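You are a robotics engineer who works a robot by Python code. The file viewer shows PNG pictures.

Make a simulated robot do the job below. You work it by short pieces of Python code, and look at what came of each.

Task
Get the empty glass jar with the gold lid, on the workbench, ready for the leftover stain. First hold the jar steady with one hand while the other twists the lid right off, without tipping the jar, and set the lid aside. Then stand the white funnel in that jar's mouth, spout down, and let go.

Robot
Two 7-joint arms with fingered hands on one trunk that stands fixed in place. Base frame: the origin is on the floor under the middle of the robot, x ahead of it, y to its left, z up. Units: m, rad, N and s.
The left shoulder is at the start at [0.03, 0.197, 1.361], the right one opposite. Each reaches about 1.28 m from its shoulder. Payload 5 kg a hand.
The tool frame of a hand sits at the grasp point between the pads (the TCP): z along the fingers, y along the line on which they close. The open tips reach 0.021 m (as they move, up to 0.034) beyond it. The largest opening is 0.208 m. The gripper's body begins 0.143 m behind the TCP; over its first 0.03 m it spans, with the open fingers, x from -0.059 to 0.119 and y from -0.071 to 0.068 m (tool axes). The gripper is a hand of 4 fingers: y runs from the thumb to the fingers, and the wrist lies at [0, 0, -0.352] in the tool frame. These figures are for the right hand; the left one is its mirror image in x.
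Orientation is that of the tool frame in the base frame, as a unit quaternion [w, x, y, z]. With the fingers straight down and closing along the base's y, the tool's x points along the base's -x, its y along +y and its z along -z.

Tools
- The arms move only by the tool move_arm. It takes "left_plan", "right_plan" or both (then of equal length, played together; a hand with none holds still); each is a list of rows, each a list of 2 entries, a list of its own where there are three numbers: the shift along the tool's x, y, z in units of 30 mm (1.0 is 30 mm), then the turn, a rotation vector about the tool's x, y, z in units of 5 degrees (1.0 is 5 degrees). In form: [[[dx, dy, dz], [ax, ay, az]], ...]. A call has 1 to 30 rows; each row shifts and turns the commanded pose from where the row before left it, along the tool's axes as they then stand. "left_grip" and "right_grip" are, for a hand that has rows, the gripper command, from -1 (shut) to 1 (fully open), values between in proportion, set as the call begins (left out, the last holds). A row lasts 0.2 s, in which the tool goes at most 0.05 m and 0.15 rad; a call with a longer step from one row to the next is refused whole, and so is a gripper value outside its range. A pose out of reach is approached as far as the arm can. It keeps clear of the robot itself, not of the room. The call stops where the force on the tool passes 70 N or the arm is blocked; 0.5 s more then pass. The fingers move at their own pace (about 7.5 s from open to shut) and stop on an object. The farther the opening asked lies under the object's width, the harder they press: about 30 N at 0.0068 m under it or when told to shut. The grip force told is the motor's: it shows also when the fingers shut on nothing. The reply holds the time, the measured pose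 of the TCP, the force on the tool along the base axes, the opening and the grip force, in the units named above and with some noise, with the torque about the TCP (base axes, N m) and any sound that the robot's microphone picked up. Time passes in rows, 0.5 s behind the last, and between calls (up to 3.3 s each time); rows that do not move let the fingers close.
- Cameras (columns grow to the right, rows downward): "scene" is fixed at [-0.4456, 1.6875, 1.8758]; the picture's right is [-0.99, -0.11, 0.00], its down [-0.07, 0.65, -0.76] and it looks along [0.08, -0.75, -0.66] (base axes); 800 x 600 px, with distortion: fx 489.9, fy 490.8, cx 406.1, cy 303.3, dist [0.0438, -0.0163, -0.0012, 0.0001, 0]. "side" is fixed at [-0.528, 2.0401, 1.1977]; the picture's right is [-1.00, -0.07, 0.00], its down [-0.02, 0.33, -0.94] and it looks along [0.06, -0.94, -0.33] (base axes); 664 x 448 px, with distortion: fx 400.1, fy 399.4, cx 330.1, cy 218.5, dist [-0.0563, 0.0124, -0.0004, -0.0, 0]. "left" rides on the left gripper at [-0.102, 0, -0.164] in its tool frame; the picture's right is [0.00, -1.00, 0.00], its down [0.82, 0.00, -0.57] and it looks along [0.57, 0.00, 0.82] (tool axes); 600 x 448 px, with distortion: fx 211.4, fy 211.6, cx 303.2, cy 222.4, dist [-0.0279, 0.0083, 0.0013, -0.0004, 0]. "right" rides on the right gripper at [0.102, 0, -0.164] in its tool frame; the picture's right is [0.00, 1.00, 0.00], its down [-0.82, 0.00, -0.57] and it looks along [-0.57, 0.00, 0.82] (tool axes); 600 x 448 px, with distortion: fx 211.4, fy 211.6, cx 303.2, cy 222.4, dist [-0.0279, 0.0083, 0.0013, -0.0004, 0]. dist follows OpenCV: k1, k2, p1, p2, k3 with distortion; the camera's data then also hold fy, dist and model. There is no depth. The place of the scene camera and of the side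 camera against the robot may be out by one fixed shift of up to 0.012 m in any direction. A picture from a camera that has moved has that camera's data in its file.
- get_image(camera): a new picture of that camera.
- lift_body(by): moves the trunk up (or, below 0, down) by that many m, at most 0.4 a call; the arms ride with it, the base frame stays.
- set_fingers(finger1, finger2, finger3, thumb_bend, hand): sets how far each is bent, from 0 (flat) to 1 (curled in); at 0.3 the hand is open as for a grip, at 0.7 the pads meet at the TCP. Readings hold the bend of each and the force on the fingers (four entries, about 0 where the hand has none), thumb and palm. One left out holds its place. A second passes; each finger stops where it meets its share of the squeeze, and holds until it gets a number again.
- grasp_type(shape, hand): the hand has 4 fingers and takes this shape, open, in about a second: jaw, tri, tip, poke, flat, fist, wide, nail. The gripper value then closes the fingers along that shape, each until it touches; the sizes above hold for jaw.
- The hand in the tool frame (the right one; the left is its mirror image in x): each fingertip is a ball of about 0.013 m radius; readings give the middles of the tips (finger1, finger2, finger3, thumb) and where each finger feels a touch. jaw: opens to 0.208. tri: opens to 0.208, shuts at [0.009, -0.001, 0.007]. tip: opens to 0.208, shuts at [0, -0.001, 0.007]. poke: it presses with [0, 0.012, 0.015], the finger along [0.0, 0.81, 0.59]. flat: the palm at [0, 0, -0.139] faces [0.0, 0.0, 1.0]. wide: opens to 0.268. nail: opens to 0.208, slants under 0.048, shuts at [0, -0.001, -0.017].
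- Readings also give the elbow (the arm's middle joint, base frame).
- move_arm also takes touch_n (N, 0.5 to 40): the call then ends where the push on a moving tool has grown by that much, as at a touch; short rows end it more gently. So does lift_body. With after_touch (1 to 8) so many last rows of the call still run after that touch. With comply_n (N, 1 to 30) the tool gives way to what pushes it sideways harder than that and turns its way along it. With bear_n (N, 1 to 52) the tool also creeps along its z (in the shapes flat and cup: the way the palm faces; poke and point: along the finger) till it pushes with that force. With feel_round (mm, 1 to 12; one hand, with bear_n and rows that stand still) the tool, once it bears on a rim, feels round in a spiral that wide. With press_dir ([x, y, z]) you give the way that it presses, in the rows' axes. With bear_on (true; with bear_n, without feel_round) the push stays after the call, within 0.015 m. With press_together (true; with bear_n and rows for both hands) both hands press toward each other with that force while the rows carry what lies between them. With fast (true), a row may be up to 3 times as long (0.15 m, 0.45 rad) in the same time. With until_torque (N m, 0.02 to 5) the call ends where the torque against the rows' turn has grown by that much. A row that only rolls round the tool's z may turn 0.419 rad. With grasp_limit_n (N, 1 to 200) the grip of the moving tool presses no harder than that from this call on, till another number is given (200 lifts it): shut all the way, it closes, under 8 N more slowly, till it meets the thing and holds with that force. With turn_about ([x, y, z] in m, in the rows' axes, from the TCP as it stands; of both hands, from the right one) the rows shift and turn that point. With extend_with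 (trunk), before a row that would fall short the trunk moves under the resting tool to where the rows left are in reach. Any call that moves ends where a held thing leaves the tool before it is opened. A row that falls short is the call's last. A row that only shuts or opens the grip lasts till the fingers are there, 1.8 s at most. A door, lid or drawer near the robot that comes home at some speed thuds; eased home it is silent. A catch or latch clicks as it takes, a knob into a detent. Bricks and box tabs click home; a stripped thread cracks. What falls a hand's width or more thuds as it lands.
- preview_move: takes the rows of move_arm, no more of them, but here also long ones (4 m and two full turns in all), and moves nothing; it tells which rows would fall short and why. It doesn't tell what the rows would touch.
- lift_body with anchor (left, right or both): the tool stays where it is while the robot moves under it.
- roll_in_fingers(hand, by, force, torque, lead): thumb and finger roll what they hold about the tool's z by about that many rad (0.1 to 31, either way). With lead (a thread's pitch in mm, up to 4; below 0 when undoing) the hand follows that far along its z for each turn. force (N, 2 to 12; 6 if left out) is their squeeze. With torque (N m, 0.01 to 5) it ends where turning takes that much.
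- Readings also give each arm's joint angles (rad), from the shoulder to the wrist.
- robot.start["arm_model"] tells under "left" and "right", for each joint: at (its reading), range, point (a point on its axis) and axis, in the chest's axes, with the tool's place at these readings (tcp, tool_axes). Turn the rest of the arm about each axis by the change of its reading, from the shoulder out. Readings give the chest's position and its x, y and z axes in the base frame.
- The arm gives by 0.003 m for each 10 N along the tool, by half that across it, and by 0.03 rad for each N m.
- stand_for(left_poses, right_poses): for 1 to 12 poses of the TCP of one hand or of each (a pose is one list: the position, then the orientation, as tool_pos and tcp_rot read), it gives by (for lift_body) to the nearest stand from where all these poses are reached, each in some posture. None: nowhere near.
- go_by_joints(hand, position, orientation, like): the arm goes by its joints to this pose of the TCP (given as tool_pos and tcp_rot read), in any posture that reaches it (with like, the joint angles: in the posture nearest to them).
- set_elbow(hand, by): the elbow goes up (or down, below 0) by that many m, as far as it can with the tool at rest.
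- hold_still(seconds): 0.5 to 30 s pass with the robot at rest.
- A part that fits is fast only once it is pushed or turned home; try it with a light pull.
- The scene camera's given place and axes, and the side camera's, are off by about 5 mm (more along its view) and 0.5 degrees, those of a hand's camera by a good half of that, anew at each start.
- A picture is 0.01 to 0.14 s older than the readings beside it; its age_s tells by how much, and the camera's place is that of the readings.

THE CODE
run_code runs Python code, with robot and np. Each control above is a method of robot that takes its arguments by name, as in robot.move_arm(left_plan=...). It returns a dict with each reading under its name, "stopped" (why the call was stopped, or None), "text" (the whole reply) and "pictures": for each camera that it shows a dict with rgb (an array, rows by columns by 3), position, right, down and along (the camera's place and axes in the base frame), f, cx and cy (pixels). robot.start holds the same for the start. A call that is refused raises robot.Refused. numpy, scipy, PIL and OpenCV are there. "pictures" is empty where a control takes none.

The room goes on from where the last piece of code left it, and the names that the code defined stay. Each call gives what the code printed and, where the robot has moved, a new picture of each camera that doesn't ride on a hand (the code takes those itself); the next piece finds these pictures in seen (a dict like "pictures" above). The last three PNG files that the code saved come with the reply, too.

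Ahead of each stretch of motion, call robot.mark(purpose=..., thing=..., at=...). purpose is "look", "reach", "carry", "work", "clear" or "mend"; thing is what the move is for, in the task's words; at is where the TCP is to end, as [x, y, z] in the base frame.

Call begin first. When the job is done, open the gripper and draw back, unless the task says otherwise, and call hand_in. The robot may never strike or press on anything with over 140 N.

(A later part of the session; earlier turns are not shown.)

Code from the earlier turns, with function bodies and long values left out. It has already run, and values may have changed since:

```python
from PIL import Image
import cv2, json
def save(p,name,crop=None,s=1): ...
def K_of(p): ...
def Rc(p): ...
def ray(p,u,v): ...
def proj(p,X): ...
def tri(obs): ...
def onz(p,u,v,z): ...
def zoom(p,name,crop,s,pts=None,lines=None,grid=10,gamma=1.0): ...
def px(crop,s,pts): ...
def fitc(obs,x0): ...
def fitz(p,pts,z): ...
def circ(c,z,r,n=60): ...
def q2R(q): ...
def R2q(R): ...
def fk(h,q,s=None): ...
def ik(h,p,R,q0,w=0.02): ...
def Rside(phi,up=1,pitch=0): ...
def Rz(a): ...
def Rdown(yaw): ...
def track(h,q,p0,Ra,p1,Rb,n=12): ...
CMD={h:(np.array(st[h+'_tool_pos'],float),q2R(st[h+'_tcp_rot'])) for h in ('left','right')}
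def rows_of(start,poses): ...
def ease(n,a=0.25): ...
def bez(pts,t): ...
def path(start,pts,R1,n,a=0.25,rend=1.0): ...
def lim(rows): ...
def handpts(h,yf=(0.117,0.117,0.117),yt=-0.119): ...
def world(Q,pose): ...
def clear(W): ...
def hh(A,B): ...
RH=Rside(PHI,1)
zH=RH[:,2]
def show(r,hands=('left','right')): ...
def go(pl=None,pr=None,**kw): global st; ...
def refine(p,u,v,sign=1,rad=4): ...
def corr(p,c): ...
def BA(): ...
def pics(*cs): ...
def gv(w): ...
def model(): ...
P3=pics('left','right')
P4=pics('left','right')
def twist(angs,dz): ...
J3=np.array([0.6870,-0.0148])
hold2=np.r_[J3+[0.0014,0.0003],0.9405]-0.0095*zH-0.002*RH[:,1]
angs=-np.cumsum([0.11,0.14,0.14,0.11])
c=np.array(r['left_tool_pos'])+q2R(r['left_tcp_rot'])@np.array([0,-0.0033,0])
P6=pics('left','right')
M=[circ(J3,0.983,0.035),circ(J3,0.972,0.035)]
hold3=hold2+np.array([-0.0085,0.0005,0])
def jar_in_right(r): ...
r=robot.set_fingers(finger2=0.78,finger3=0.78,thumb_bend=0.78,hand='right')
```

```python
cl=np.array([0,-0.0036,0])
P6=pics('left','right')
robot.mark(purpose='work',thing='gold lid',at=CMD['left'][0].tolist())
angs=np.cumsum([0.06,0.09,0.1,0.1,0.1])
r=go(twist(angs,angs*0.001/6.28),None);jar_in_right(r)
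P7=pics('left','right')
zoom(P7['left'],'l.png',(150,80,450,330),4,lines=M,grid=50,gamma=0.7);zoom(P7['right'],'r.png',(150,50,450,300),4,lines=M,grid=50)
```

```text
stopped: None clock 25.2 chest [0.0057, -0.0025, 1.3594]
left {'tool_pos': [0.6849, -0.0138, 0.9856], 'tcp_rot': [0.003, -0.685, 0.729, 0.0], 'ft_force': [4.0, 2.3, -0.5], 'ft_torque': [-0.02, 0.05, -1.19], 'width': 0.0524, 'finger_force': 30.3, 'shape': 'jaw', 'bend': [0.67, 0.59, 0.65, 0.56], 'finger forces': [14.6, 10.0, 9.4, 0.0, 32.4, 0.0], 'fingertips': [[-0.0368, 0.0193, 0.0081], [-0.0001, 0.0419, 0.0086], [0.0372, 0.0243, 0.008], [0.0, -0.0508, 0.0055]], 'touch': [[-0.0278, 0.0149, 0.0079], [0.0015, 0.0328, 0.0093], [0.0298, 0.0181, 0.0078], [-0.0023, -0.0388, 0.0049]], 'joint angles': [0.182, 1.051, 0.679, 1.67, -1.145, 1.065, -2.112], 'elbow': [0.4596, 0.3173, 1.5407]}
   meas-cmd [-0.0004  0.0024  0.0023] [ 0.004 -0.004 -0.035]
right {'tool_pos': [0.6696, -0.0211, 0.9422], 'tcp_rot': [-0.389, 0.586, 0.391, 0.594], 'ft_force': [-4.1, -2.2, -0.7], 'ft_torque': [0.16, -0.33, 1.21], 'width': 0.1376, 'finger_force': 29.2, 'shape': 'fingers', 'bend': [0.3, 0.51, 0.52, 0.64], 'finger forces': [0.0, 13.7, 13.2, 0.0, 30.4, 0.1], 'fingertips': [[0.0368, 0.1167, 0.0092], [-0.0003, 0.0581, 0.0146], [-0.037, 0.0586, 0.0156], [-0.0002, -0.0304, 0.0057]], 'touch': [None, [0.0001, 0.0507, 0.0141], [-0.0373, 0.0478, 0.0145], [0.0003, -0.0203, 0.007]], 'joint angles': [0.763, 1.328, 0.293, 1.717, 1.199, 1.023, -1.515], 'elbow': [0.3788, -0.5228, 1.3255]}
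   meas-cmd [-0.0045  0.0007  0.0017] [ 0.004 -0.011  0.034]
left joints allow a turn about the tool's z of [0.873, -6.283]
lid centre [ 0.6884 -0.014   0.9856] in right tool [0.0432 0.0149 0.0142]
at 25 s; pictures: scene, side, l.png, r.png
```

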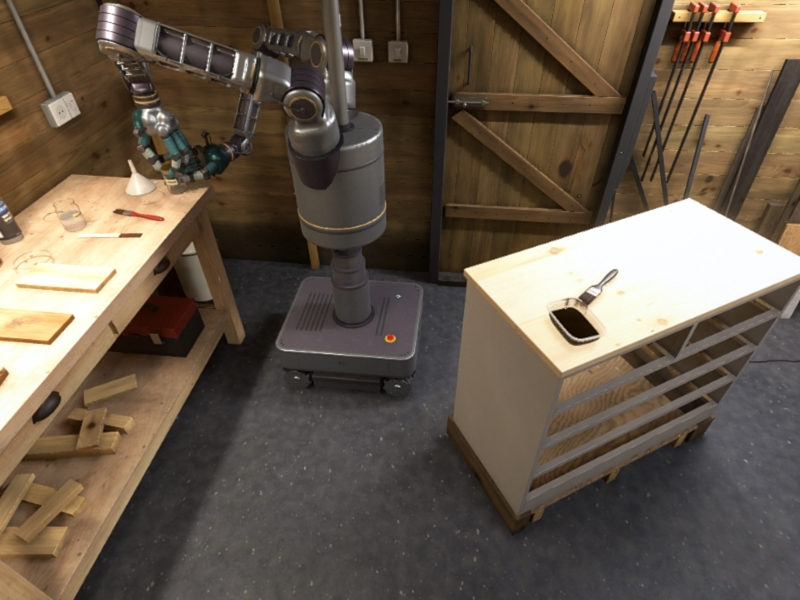

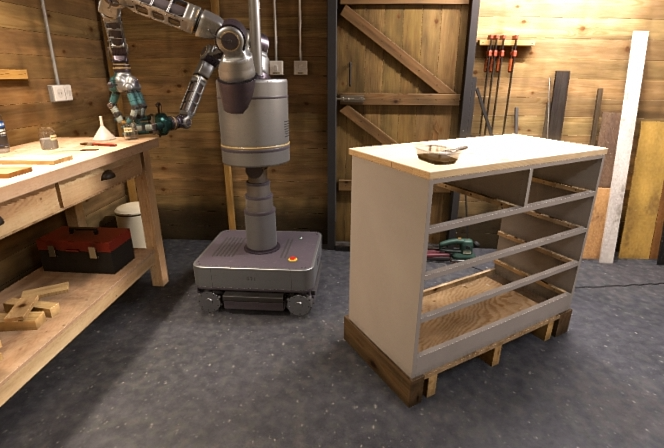

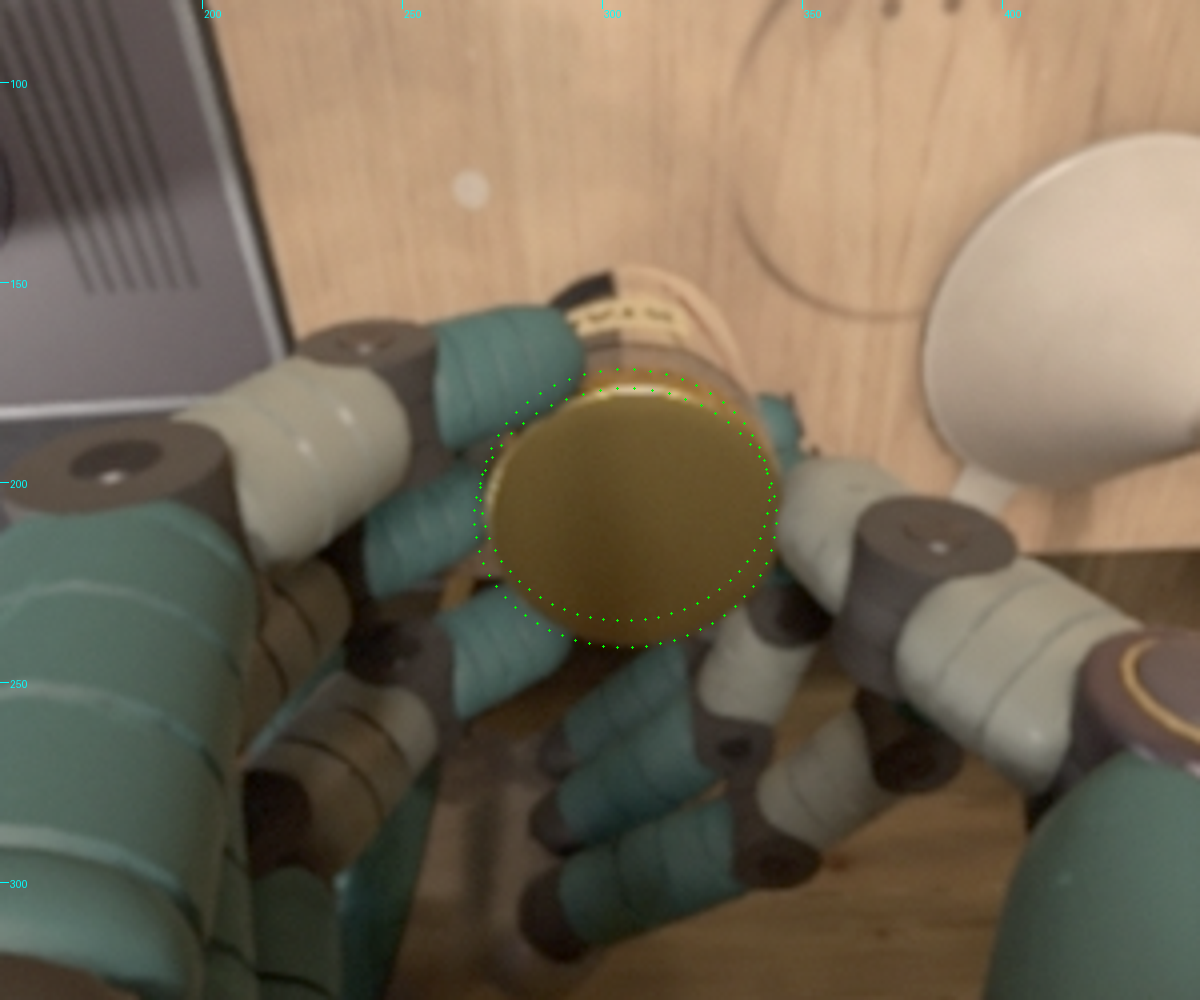

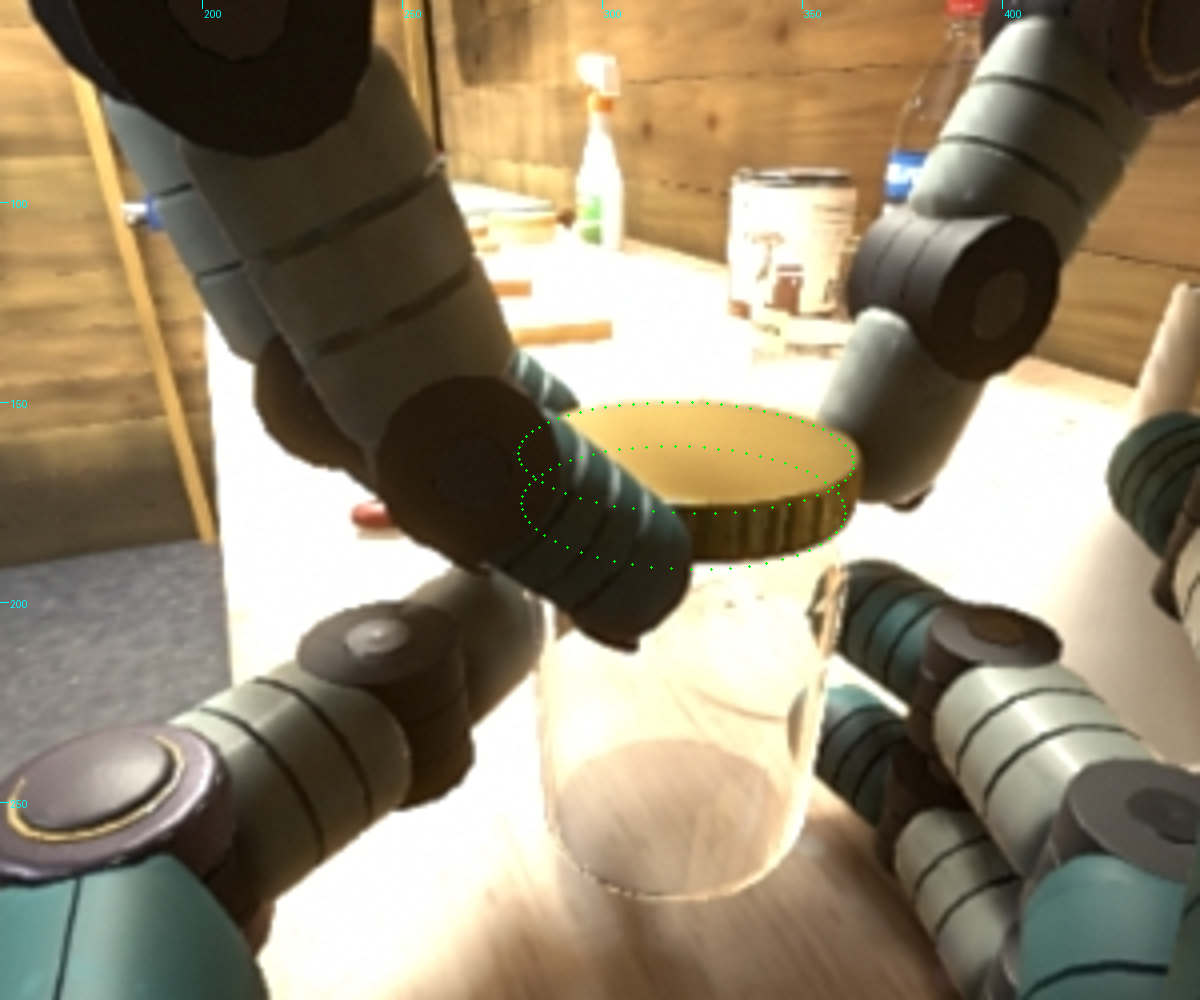

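```python
def unwrap(p,c,r,z0,z1,a0,a1,s=6):
    A=np.radians(np.arange(a0,a1,1/s));Z=np.arange(z1,z0,-0.00061/s)
    AA,ZZ=np.meshgrid(A,Z);X=np.c_[c[0]+r*np.cos(AA.ravel()),c[1]+r*np.sin(AA.ravel()),ZZ.ravel()]
    uv=proj(p,X).reshape(*AA.shape,2).astype(np.float32)
    im=cv2.remap(np.asarray(p['rgb']).astype(np.uint8),uv[...,0],uv[...,1],cv2.INTER_CUBIC)
    for a in range(int(np.ceil(a0/10))*10,int(a1),10):
        x=int((a-a0)*s);cv2.line(im,(x,0),(x,8),(0,255,255));cv2.putText(im,str(a),(x+2,18),0,0.4,(0,255,255))
    return im
c6=[0.6862,-0.0155];c7=[0.6884,-0.014]
Image.fromarray(np.vstack([unwrap(P6['left'],c6,0.035,0.92,0.985,-10,170),unwrap(P7['left'],c7,0.035,0.92,0.985,-10,170)])).save('a.png')
g=lambda a:(255*(a/255.)**0.5).astype(np.uint8)
Image.fromarray(g(np.vstack([unwrap(P3['right'],[0.6846,-0.0143],0.035,0.968,0.987,165,335),unwrap(P4['right'],[0.6865,-0.0148],0.035,0.968,0.987,165,335),unwrap(P6['right'],c6,0.035,0.968,0.987,165,335),unwrap(P7['right'],c7,0.035,0.968,0.987,165,335)]))).save('b.png')
```

```text
at 25 s; pictures: a.png, b.png
```

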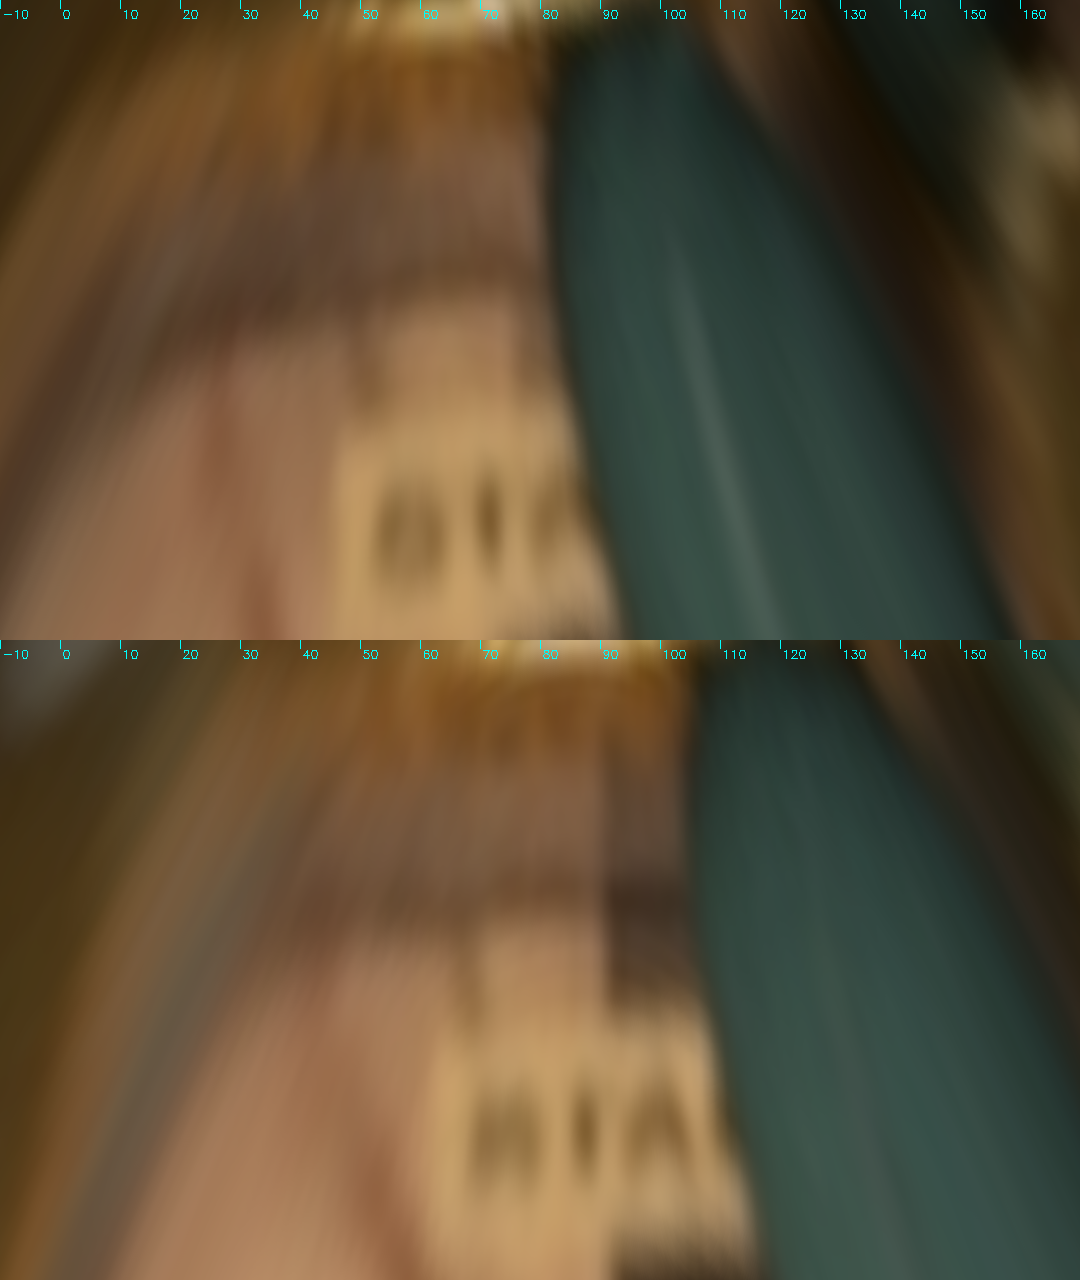

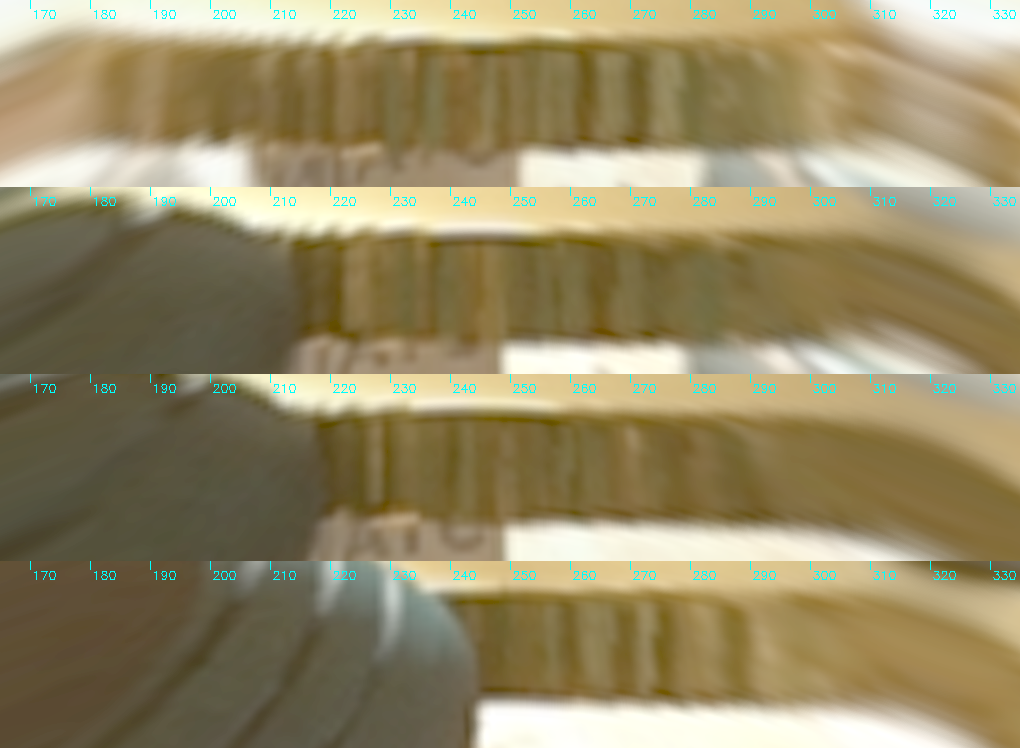

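```python
robot.mark(purpose='work',thing='gold lid',at=CMD['left'][0].tolist())
angs=np.cumsum([0.03,0.07,0.08,0.08,0.07])
r=go(twist(angs,[-0.002,-0.003,-0.003,-0.003,-0.003]),None);jar_in_right(r)
P8=pics('left','right')
def lidc(r): return (np.array(r['left_tool_pos'])+q2R(r['left_tcp_rot'])@np.array([0,-0.0035,0]))[:2]
c8=lidc(r)
Image.fromarray(np.vstack([unwrap(P7['left'],c7,0.035,0.92,0.985,-10,170),unwrap(P8['left'],c8,0.035,0.92,0.985,-10,170)])).save('a.png')
zoom(P8['right'],'r.png',(150,50,450,300),4,lines=M,grid=50)
```

```text
stopped: None clock 26.5 chest [0.0042, -0.0012, 1.3606]
left {'tool_pos': [0.6846, -0.0149, 0.9847], 'tcp_rot': [-0.001, 0.806, -0.591, 0.002], 'ft_force': [3.6, 1.7, 6.3], 'ft_torque': [0.06, -0.05, -0.07], 'width': 0.0525, 'finger_force': 29.9, 'shape': 'jaw', 'bend': [0.67, 0.59, 0.66, 0.56], 'finger forces': [11.3, 8.8, 10.4, 0.1, 29.9, 0.1], 'fingertips': [[-0.037, 0.021, 0.0077], [-0.0001, 0.0419, 0.0086], [0.0369, 0.0233, 0.0079], [-0.0003, -0.0504, 0.0054]], 'touch': [[-0.0285, 0.0149, 0.0075], [0.0003, 0.0322, 0.0093], [0.0298, 0.0164, 0.0072], [-0.0007, -0.0385, 0.0055]], 'joint angles': [0.159, 1.037, 0.642, 1.669, -1.117, 1.037, -1.761], 'elbow': [0.4578, 0.3123, 1.545]}
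   meas-cmd [-0.0009  0.0024  0.0044] [-0.001 -0.004  0.003]
right {'tool_pos': [0.6714, -0.0214, 0.9414], 'tcp_rot': [-0.381, 0.592, 0.384, 0.597], 'ft_force': [-5.3, -0.1, -0.1], 'ft_torque': [0.02, -0.27, 0.12], 'width': 0.139, 'finger_force': 24.3, 'shape': 'fingers', 'bend': [0.3, 0.52, 0.52, 0.64], 'finger forces': [0.0, 11.8, 10.4, 0.0, 26.6, 0.0], 'fingertips': [[0.0368, 0.1167, 0.0092], [0.0005, 0.058, 0.0146], [-0.0369, 0.0578, 0.0153], [0.0004, -0.0326, 0.0074]], 'touch': [None, [0.0006, 0.0481, 0.0139], [-0.0369, 0.0466, 0.0142], [-0.0001, -0.0207, 0.0081]], 'joint angles': [0.775, 1.33, 0.304, 1.737, 1.229, 1.002, -1.548], 'elbow': [0.3762, -0.5241, 1.3197]}
   meas-cmd [-0.0027  0.0004  0.0009] [ 0.    -0.008  0.009]
left joints allow a turn about the tool's z of [1.222, -6.283]
lid centre [ 0.6879 -0.0138  0.9847] in right tool [0.0432 0.0122 0.0139]
at 26 s; pictures: scene, side, a.png, r.png
```

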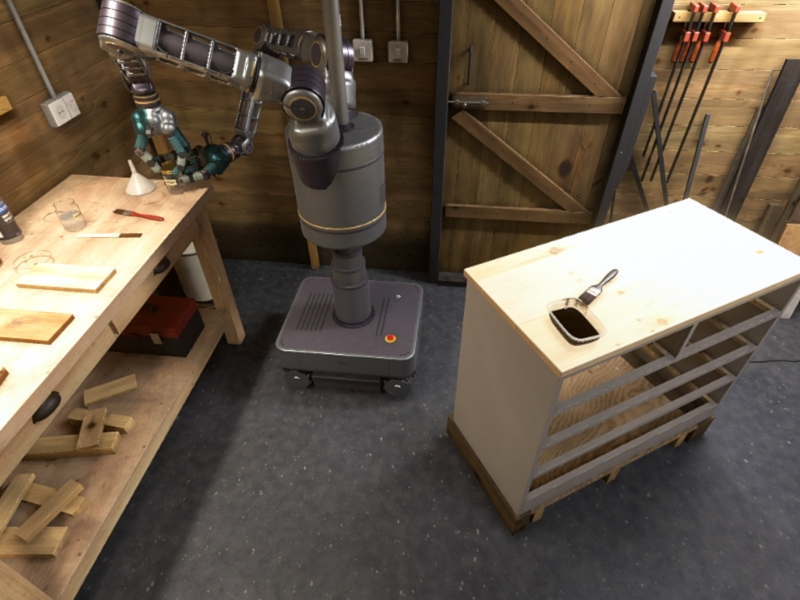

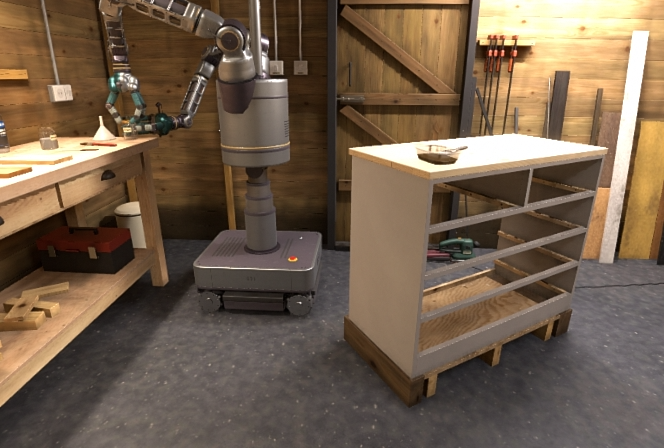

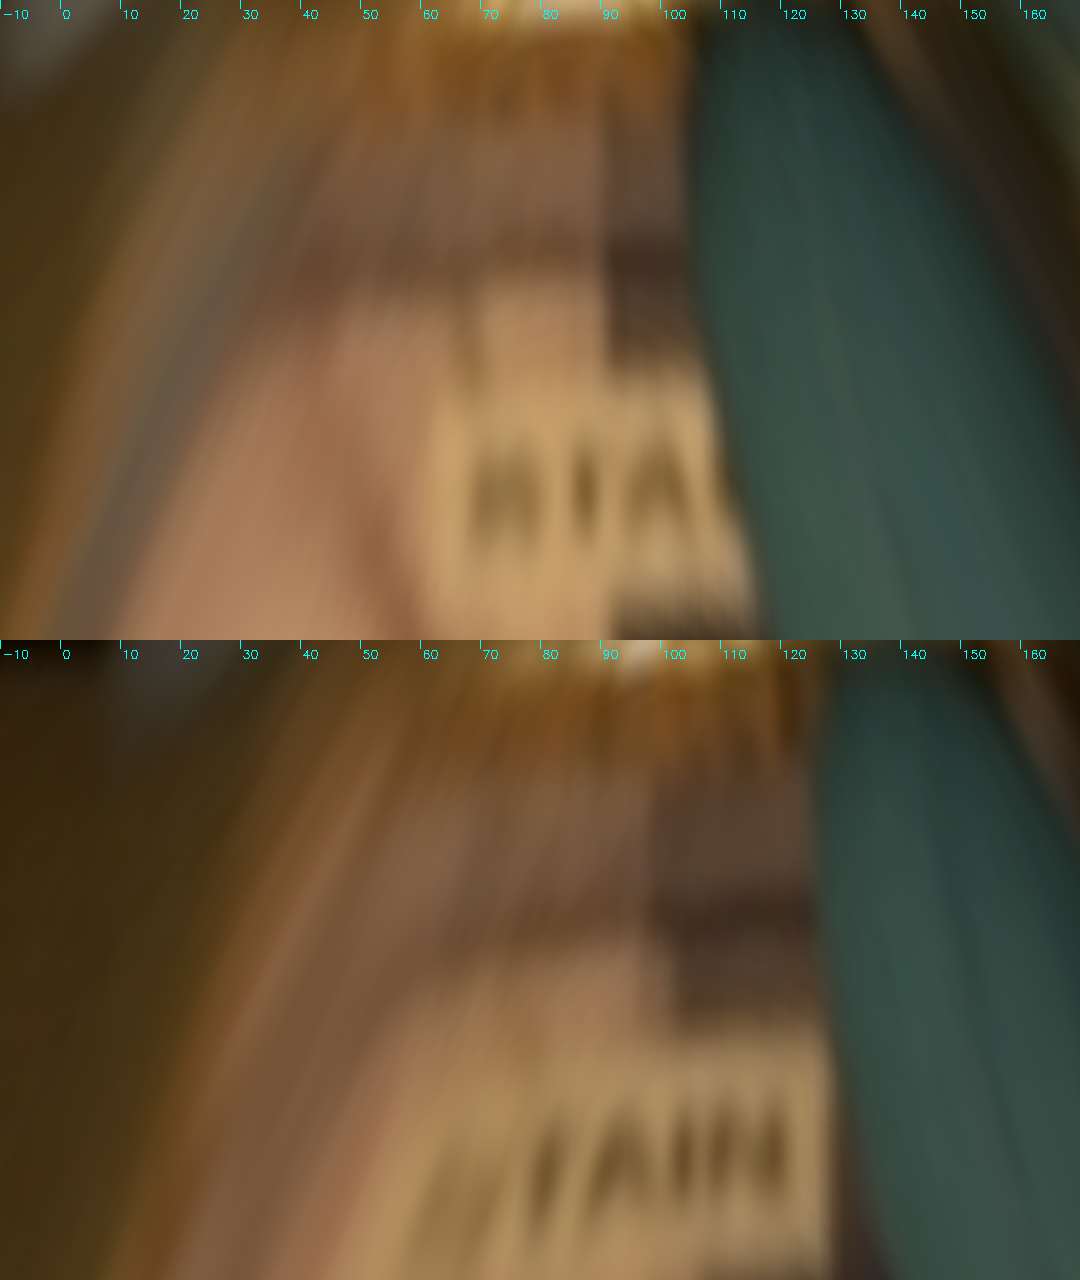

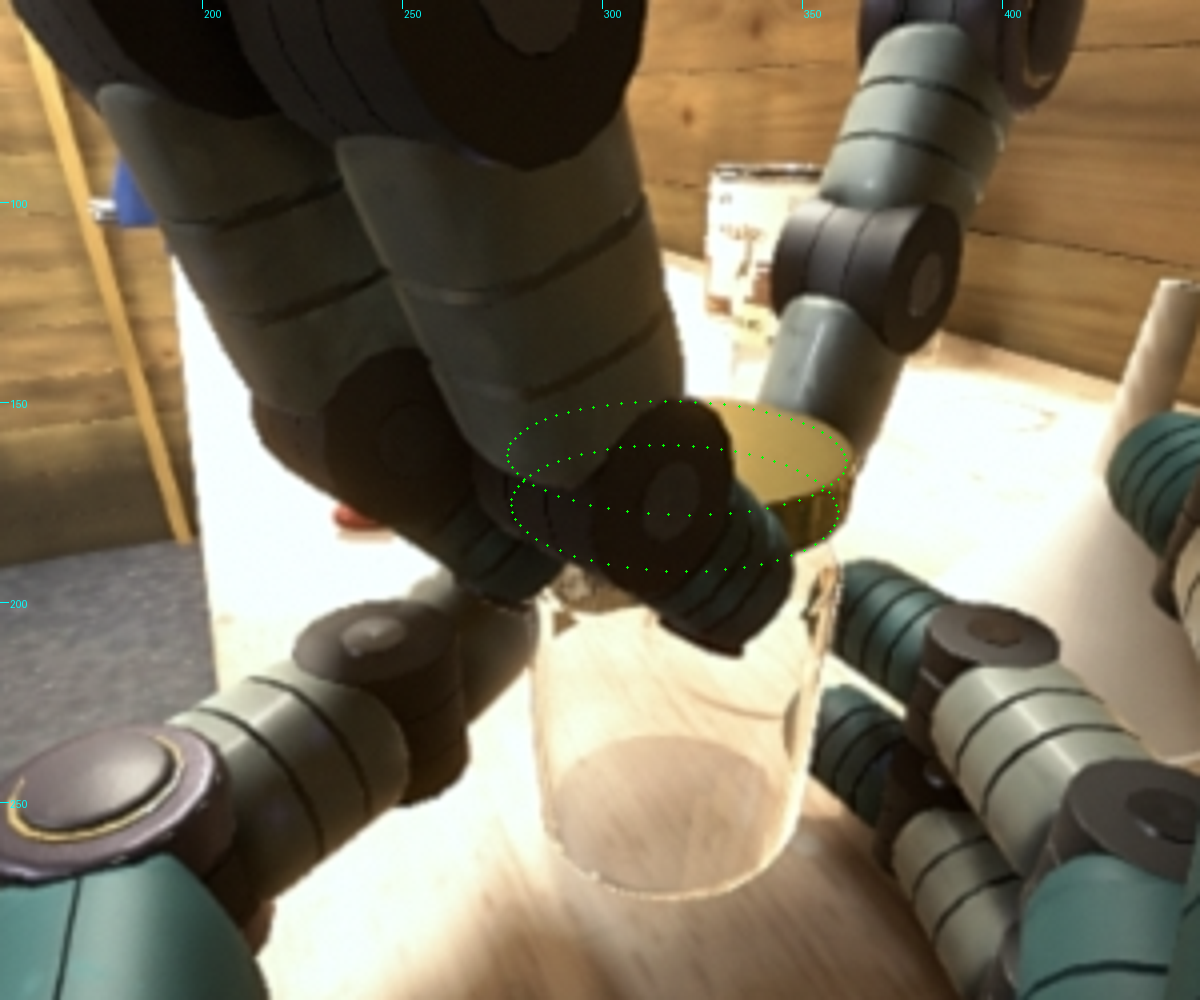

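```python
robot.mark(purpose='work',thing='gold lid',at=(CMD['left'][0]+[0.003,0.001,0.006]).tolist())
st_=np.array([0.1]+[0.148]*28+[0.1]);angs=np.cumsum(st_)
dz=np.minimum(1,np.arange(1,31)/3)*0.0027+angs*0.003/6.283+np.clip((np.arange(30)-22)/7,0,1)*0.001
pl=twist(angs,dz)
pl=[(p+np.array([0.0035,0.001,0])*min(1,(i+1)/4),R) for i,(p,R) in enumerate(pl)]
print(lim(rows_of(CMD['left'],pl)))
r=go(pl,None,until_torque=0.8);jar_in_right(r)
P9=pics('left','right')
zoom(P9['left'],'l.png',(150,80,450,330),4,lines=M,grid=50,gamma=0.7);zoom(P9['right'],'r.png',(150,50,450,300),4,lines=M,grid=50)
```

```text
(np.float64(0.0015434778608431406), np.float64(0.14800000000000024))
stopped: None clock 32.8 chest [0.0057, -0.0015, 1.3605]
left {'tool_pos': [0.6914, -0.0111, 0.9883], 'tcp_rot': [-0.001, 0.026, 1.0, -0.001], 'ft_force': [1.9, -0.6, 0.2], 'ft_torque': [0.0, 0.04, 0.03], 'width': 0.0526, 'finger_force': 30.2, 'shape': 'jaw', 'bend': [0.67, 0.59, 0.66, 0.56], 'finger forces': [10.5, 10.3, 11.8, 0.1, 28.0, 0.0], 'fingertips': [[-0.037, 0.021, 0.0077], [-0.0001, 0.0419, 0.0086], [0.0369, 0.0233, 0.0079], [-0.0003, -0.0504, 0.0054]], 'touch': [[-0.0281, 0.0168, 0.0078], [0.0007, 0.0317, 0.0086], [0.0306, 0.0174, 0.008], [-0.0009, -0.0394, 0.0049]], 'joint angles': [-0.428, 0.922, -0.209, 1.649, -0.26, 0.698, 2.019], 'elbow': [0.4026, 0.1353, 1.6556]}
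   meas-cmd [-0.0012  0.0006  0.0023] [-0.002  0.002  0.014]
right {'tool_pos': [0.6713, -0.0204, 0.9423], 'tcp_rot': [-0.379, 0.595, 0.381, 0.598], 'ft_force': [-1.8, 0.9, 0.5], 'ft_torque': [-0.03, -0.15, 0.04], 'width': 0.139, 'finger_force': 23.6, 'shape': 'fingers', 'bend': [0.3, 0.52, 0.52, 0.64], 'finger forces': [0.0, 11.5, 11.1, 0.0, 25.1, 0.0], 'fingertips': [[0.0368, 0.1167, 0.0092], [0.0005, 0.058, 0.0146], [-0.0369, 0.0578, 0.0153], [0.0004, -0.0326, 0.0074]], 'touch': [None, [0.0003, 0.0484, 0.0142], [-0.036, 0.0466, 0.0147], [-0.0004, -0.0208, 0.0079]], 'joint angles': [0.777, 1.326, 0.307, 1.747, 1.241, 0.993, -1.555], 'elbow': [0.3761, -0.5268, 1.3209]}
   meas-cmd [-0.0028  0.0014  0.0018] [-0.    -0.005 -0.   ]
left joints allow a turn about the tool's z of [5.585, -1.92]
lid centre [ 0.6912 -0.0146  0.9883] in right tool [0.0459 0.0158 0.0138]
at 33 s; pictures: scene, side, l.png, r.png
```

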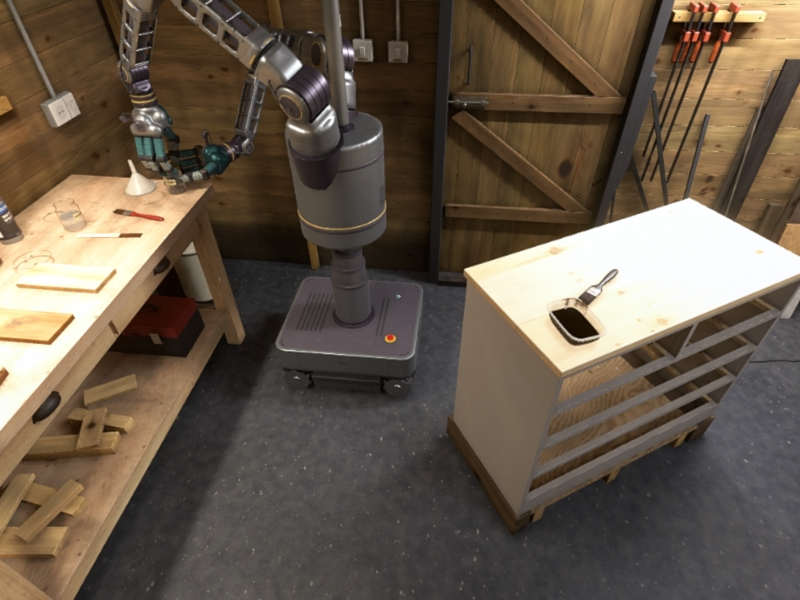

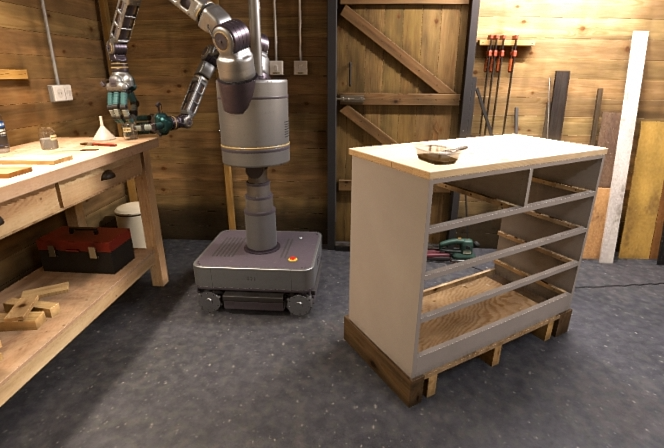

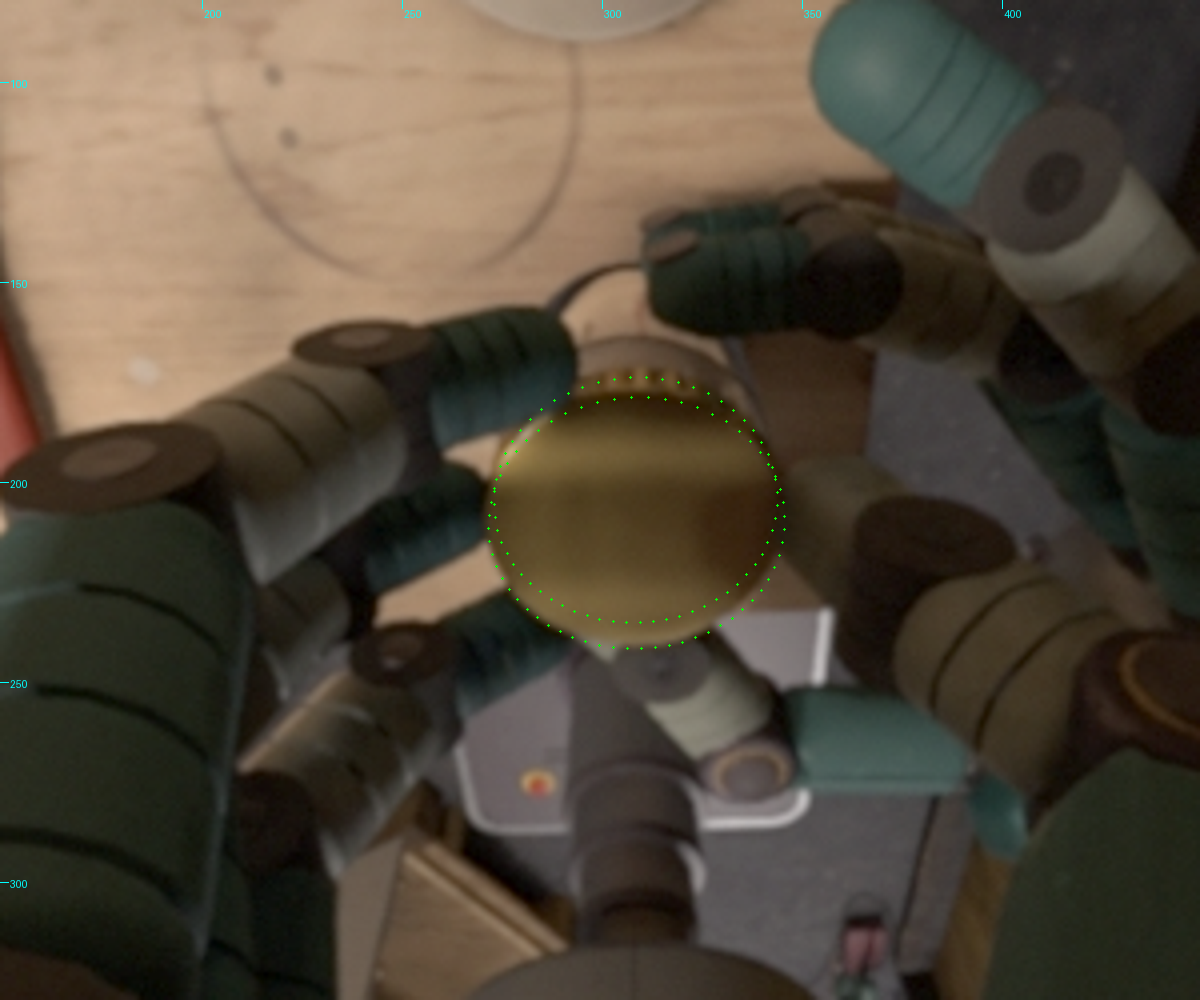

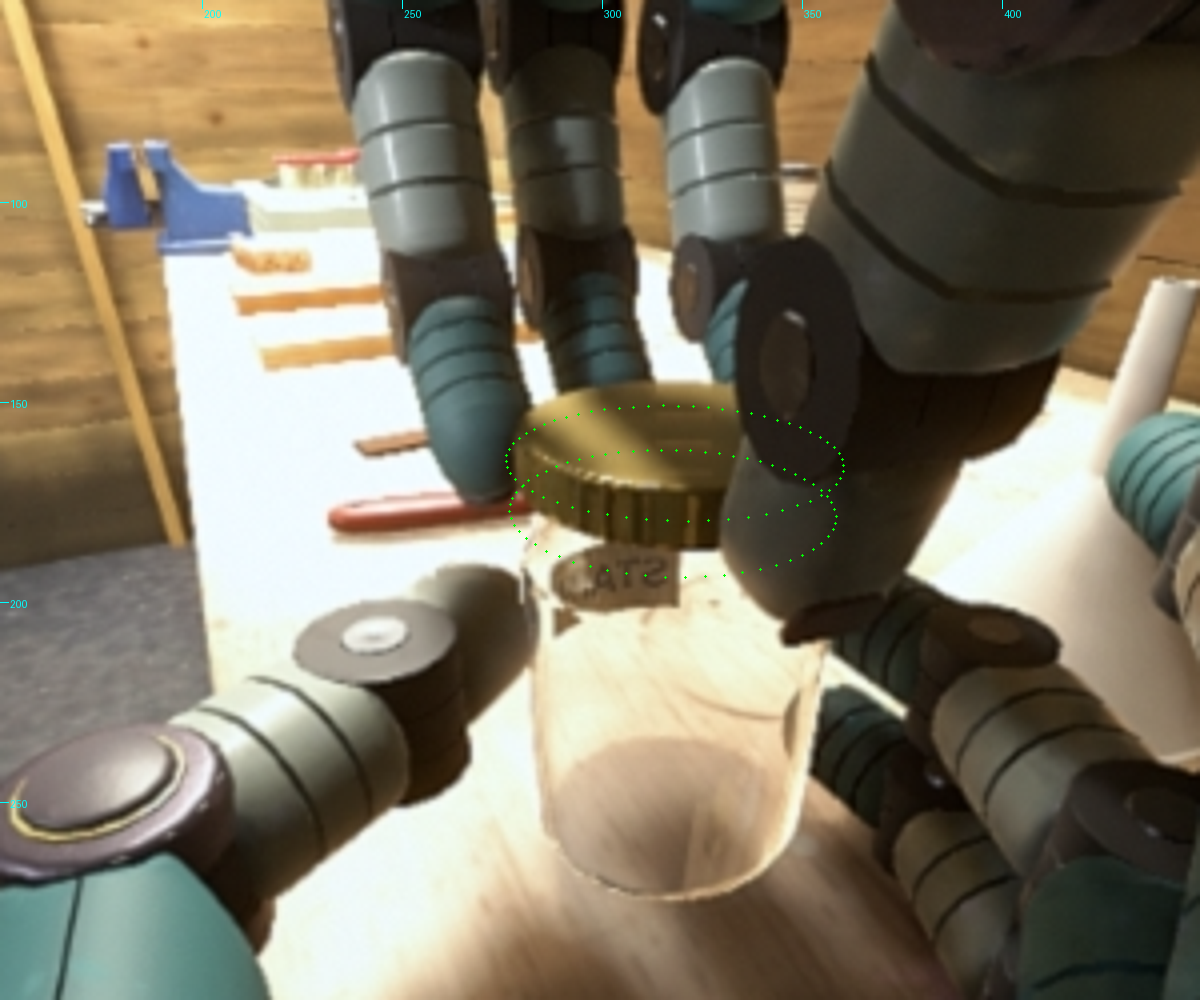

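```python
tgt=CMD['left'][0]+[0.0008,0,0.024]
robot.mark(purpose='work',thing='gold lid',at=tgt.tolist())
r=go(path(CMD['left'],[tgt],CMD['left'][1],6,a=0.3),None,touch_n=4);jar_in_right(r)
P10=pics('left','right')
zoom(P10['left'],'l.png',(150,80,450,330),4,lines=M,grid=50,gamma=0.7);zoom(P10['right'],'r.png',(150,50,450,300),4,lines=M,grid=50)
```

```text
stopped: None clock 34.3 chest [0.0057, -0.0016, 1.3606]
left {'tool_pos': [0.692, -0.0118, 1.0119], 'tcp_rot': [-0.001, 0.03, 1.0, 0.0], 'ft_force': [-0.3, -0.5, 0.4], 'ft_torque': [-0.02, -0.03, 0.01], 'width': 0.0526, 'finger_force': 30.1, 'shape': 'jaw', 'bend': [0.67, 0.59, 0.66, 0.56], 'finger forces': [9.3, 10.7, 13.0, 0.1, 27.2, 0.1], 'fingertips': [[-0.037, 0.021, 0.0077], [-0.0001, 0.0419, 0.0086], [0.0369, 0.0233, 0.0079], [-0.0003, -0.0504, 0.0054]], 'touch': [[-0.0286, 0.0161, 0.008], [0.001, 0.032, 0.0077], [0.0299, 0.0179, 0.0078], [-0.0013, -0.0398, 0.0052]], 'joint angles': [-0.438, 0.888, -0.209, 1.649, -0.257, 0.735, 2.009], 'elbow': [0.3937, 0.1387, 1.6692]}
   meas-cmd [-0.0014 -0.0001  0.0019] [0.    0.002 0.006]
right {'tool_pos': [0.6729, -0.0219, 0.9418], 'tcp_rot': [-0.38, 0.595, 0.38, 0.598], 'ft_force': [0.1, 0.6, 1.0], 'ft_torque': [0.01, -0.1, 0.0], 'width': 0.1387, 'finger_force': 24.6, 'shape': 'fingers', 'bend': [0.3, 0.52, 0.52, 0.64], 'finger forces': [0.0, 12.7, 11.5, 0.1, 24.1, 0.0], 'fingertips': [[0.0368, 0.1167, 0.0092], [0.0002, 0.0587, 0.0141], [-0.0369, 0.0578, 0.0153], [0.0004, -0.0326, 0.0074]], 'touch': [None, [0.0004, 0.0483, 0.0134], [-0.0357, 0.047, 0.0134], [-0.0005, -0.0202, 0.0079]], 'joint angles': [0.778, 1.325, 0.309, 1.747, 1.241, 0.993, -1.553], 'elbow': [0.3761, -0.5268, 1.3209]}
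   meas-cmd [-0.0012 -0.0001  0.0013] [ 0.002 -0.004 -0.   ]
left joints allow a turn about the tool's z of [5.585, -1.92]
lid centre [ 0.6918 -0.0153  1.0119] in right tool [0.07   0.0145 0.0142]
at 34 s; pictures: scene, side, l.png, r.png
```

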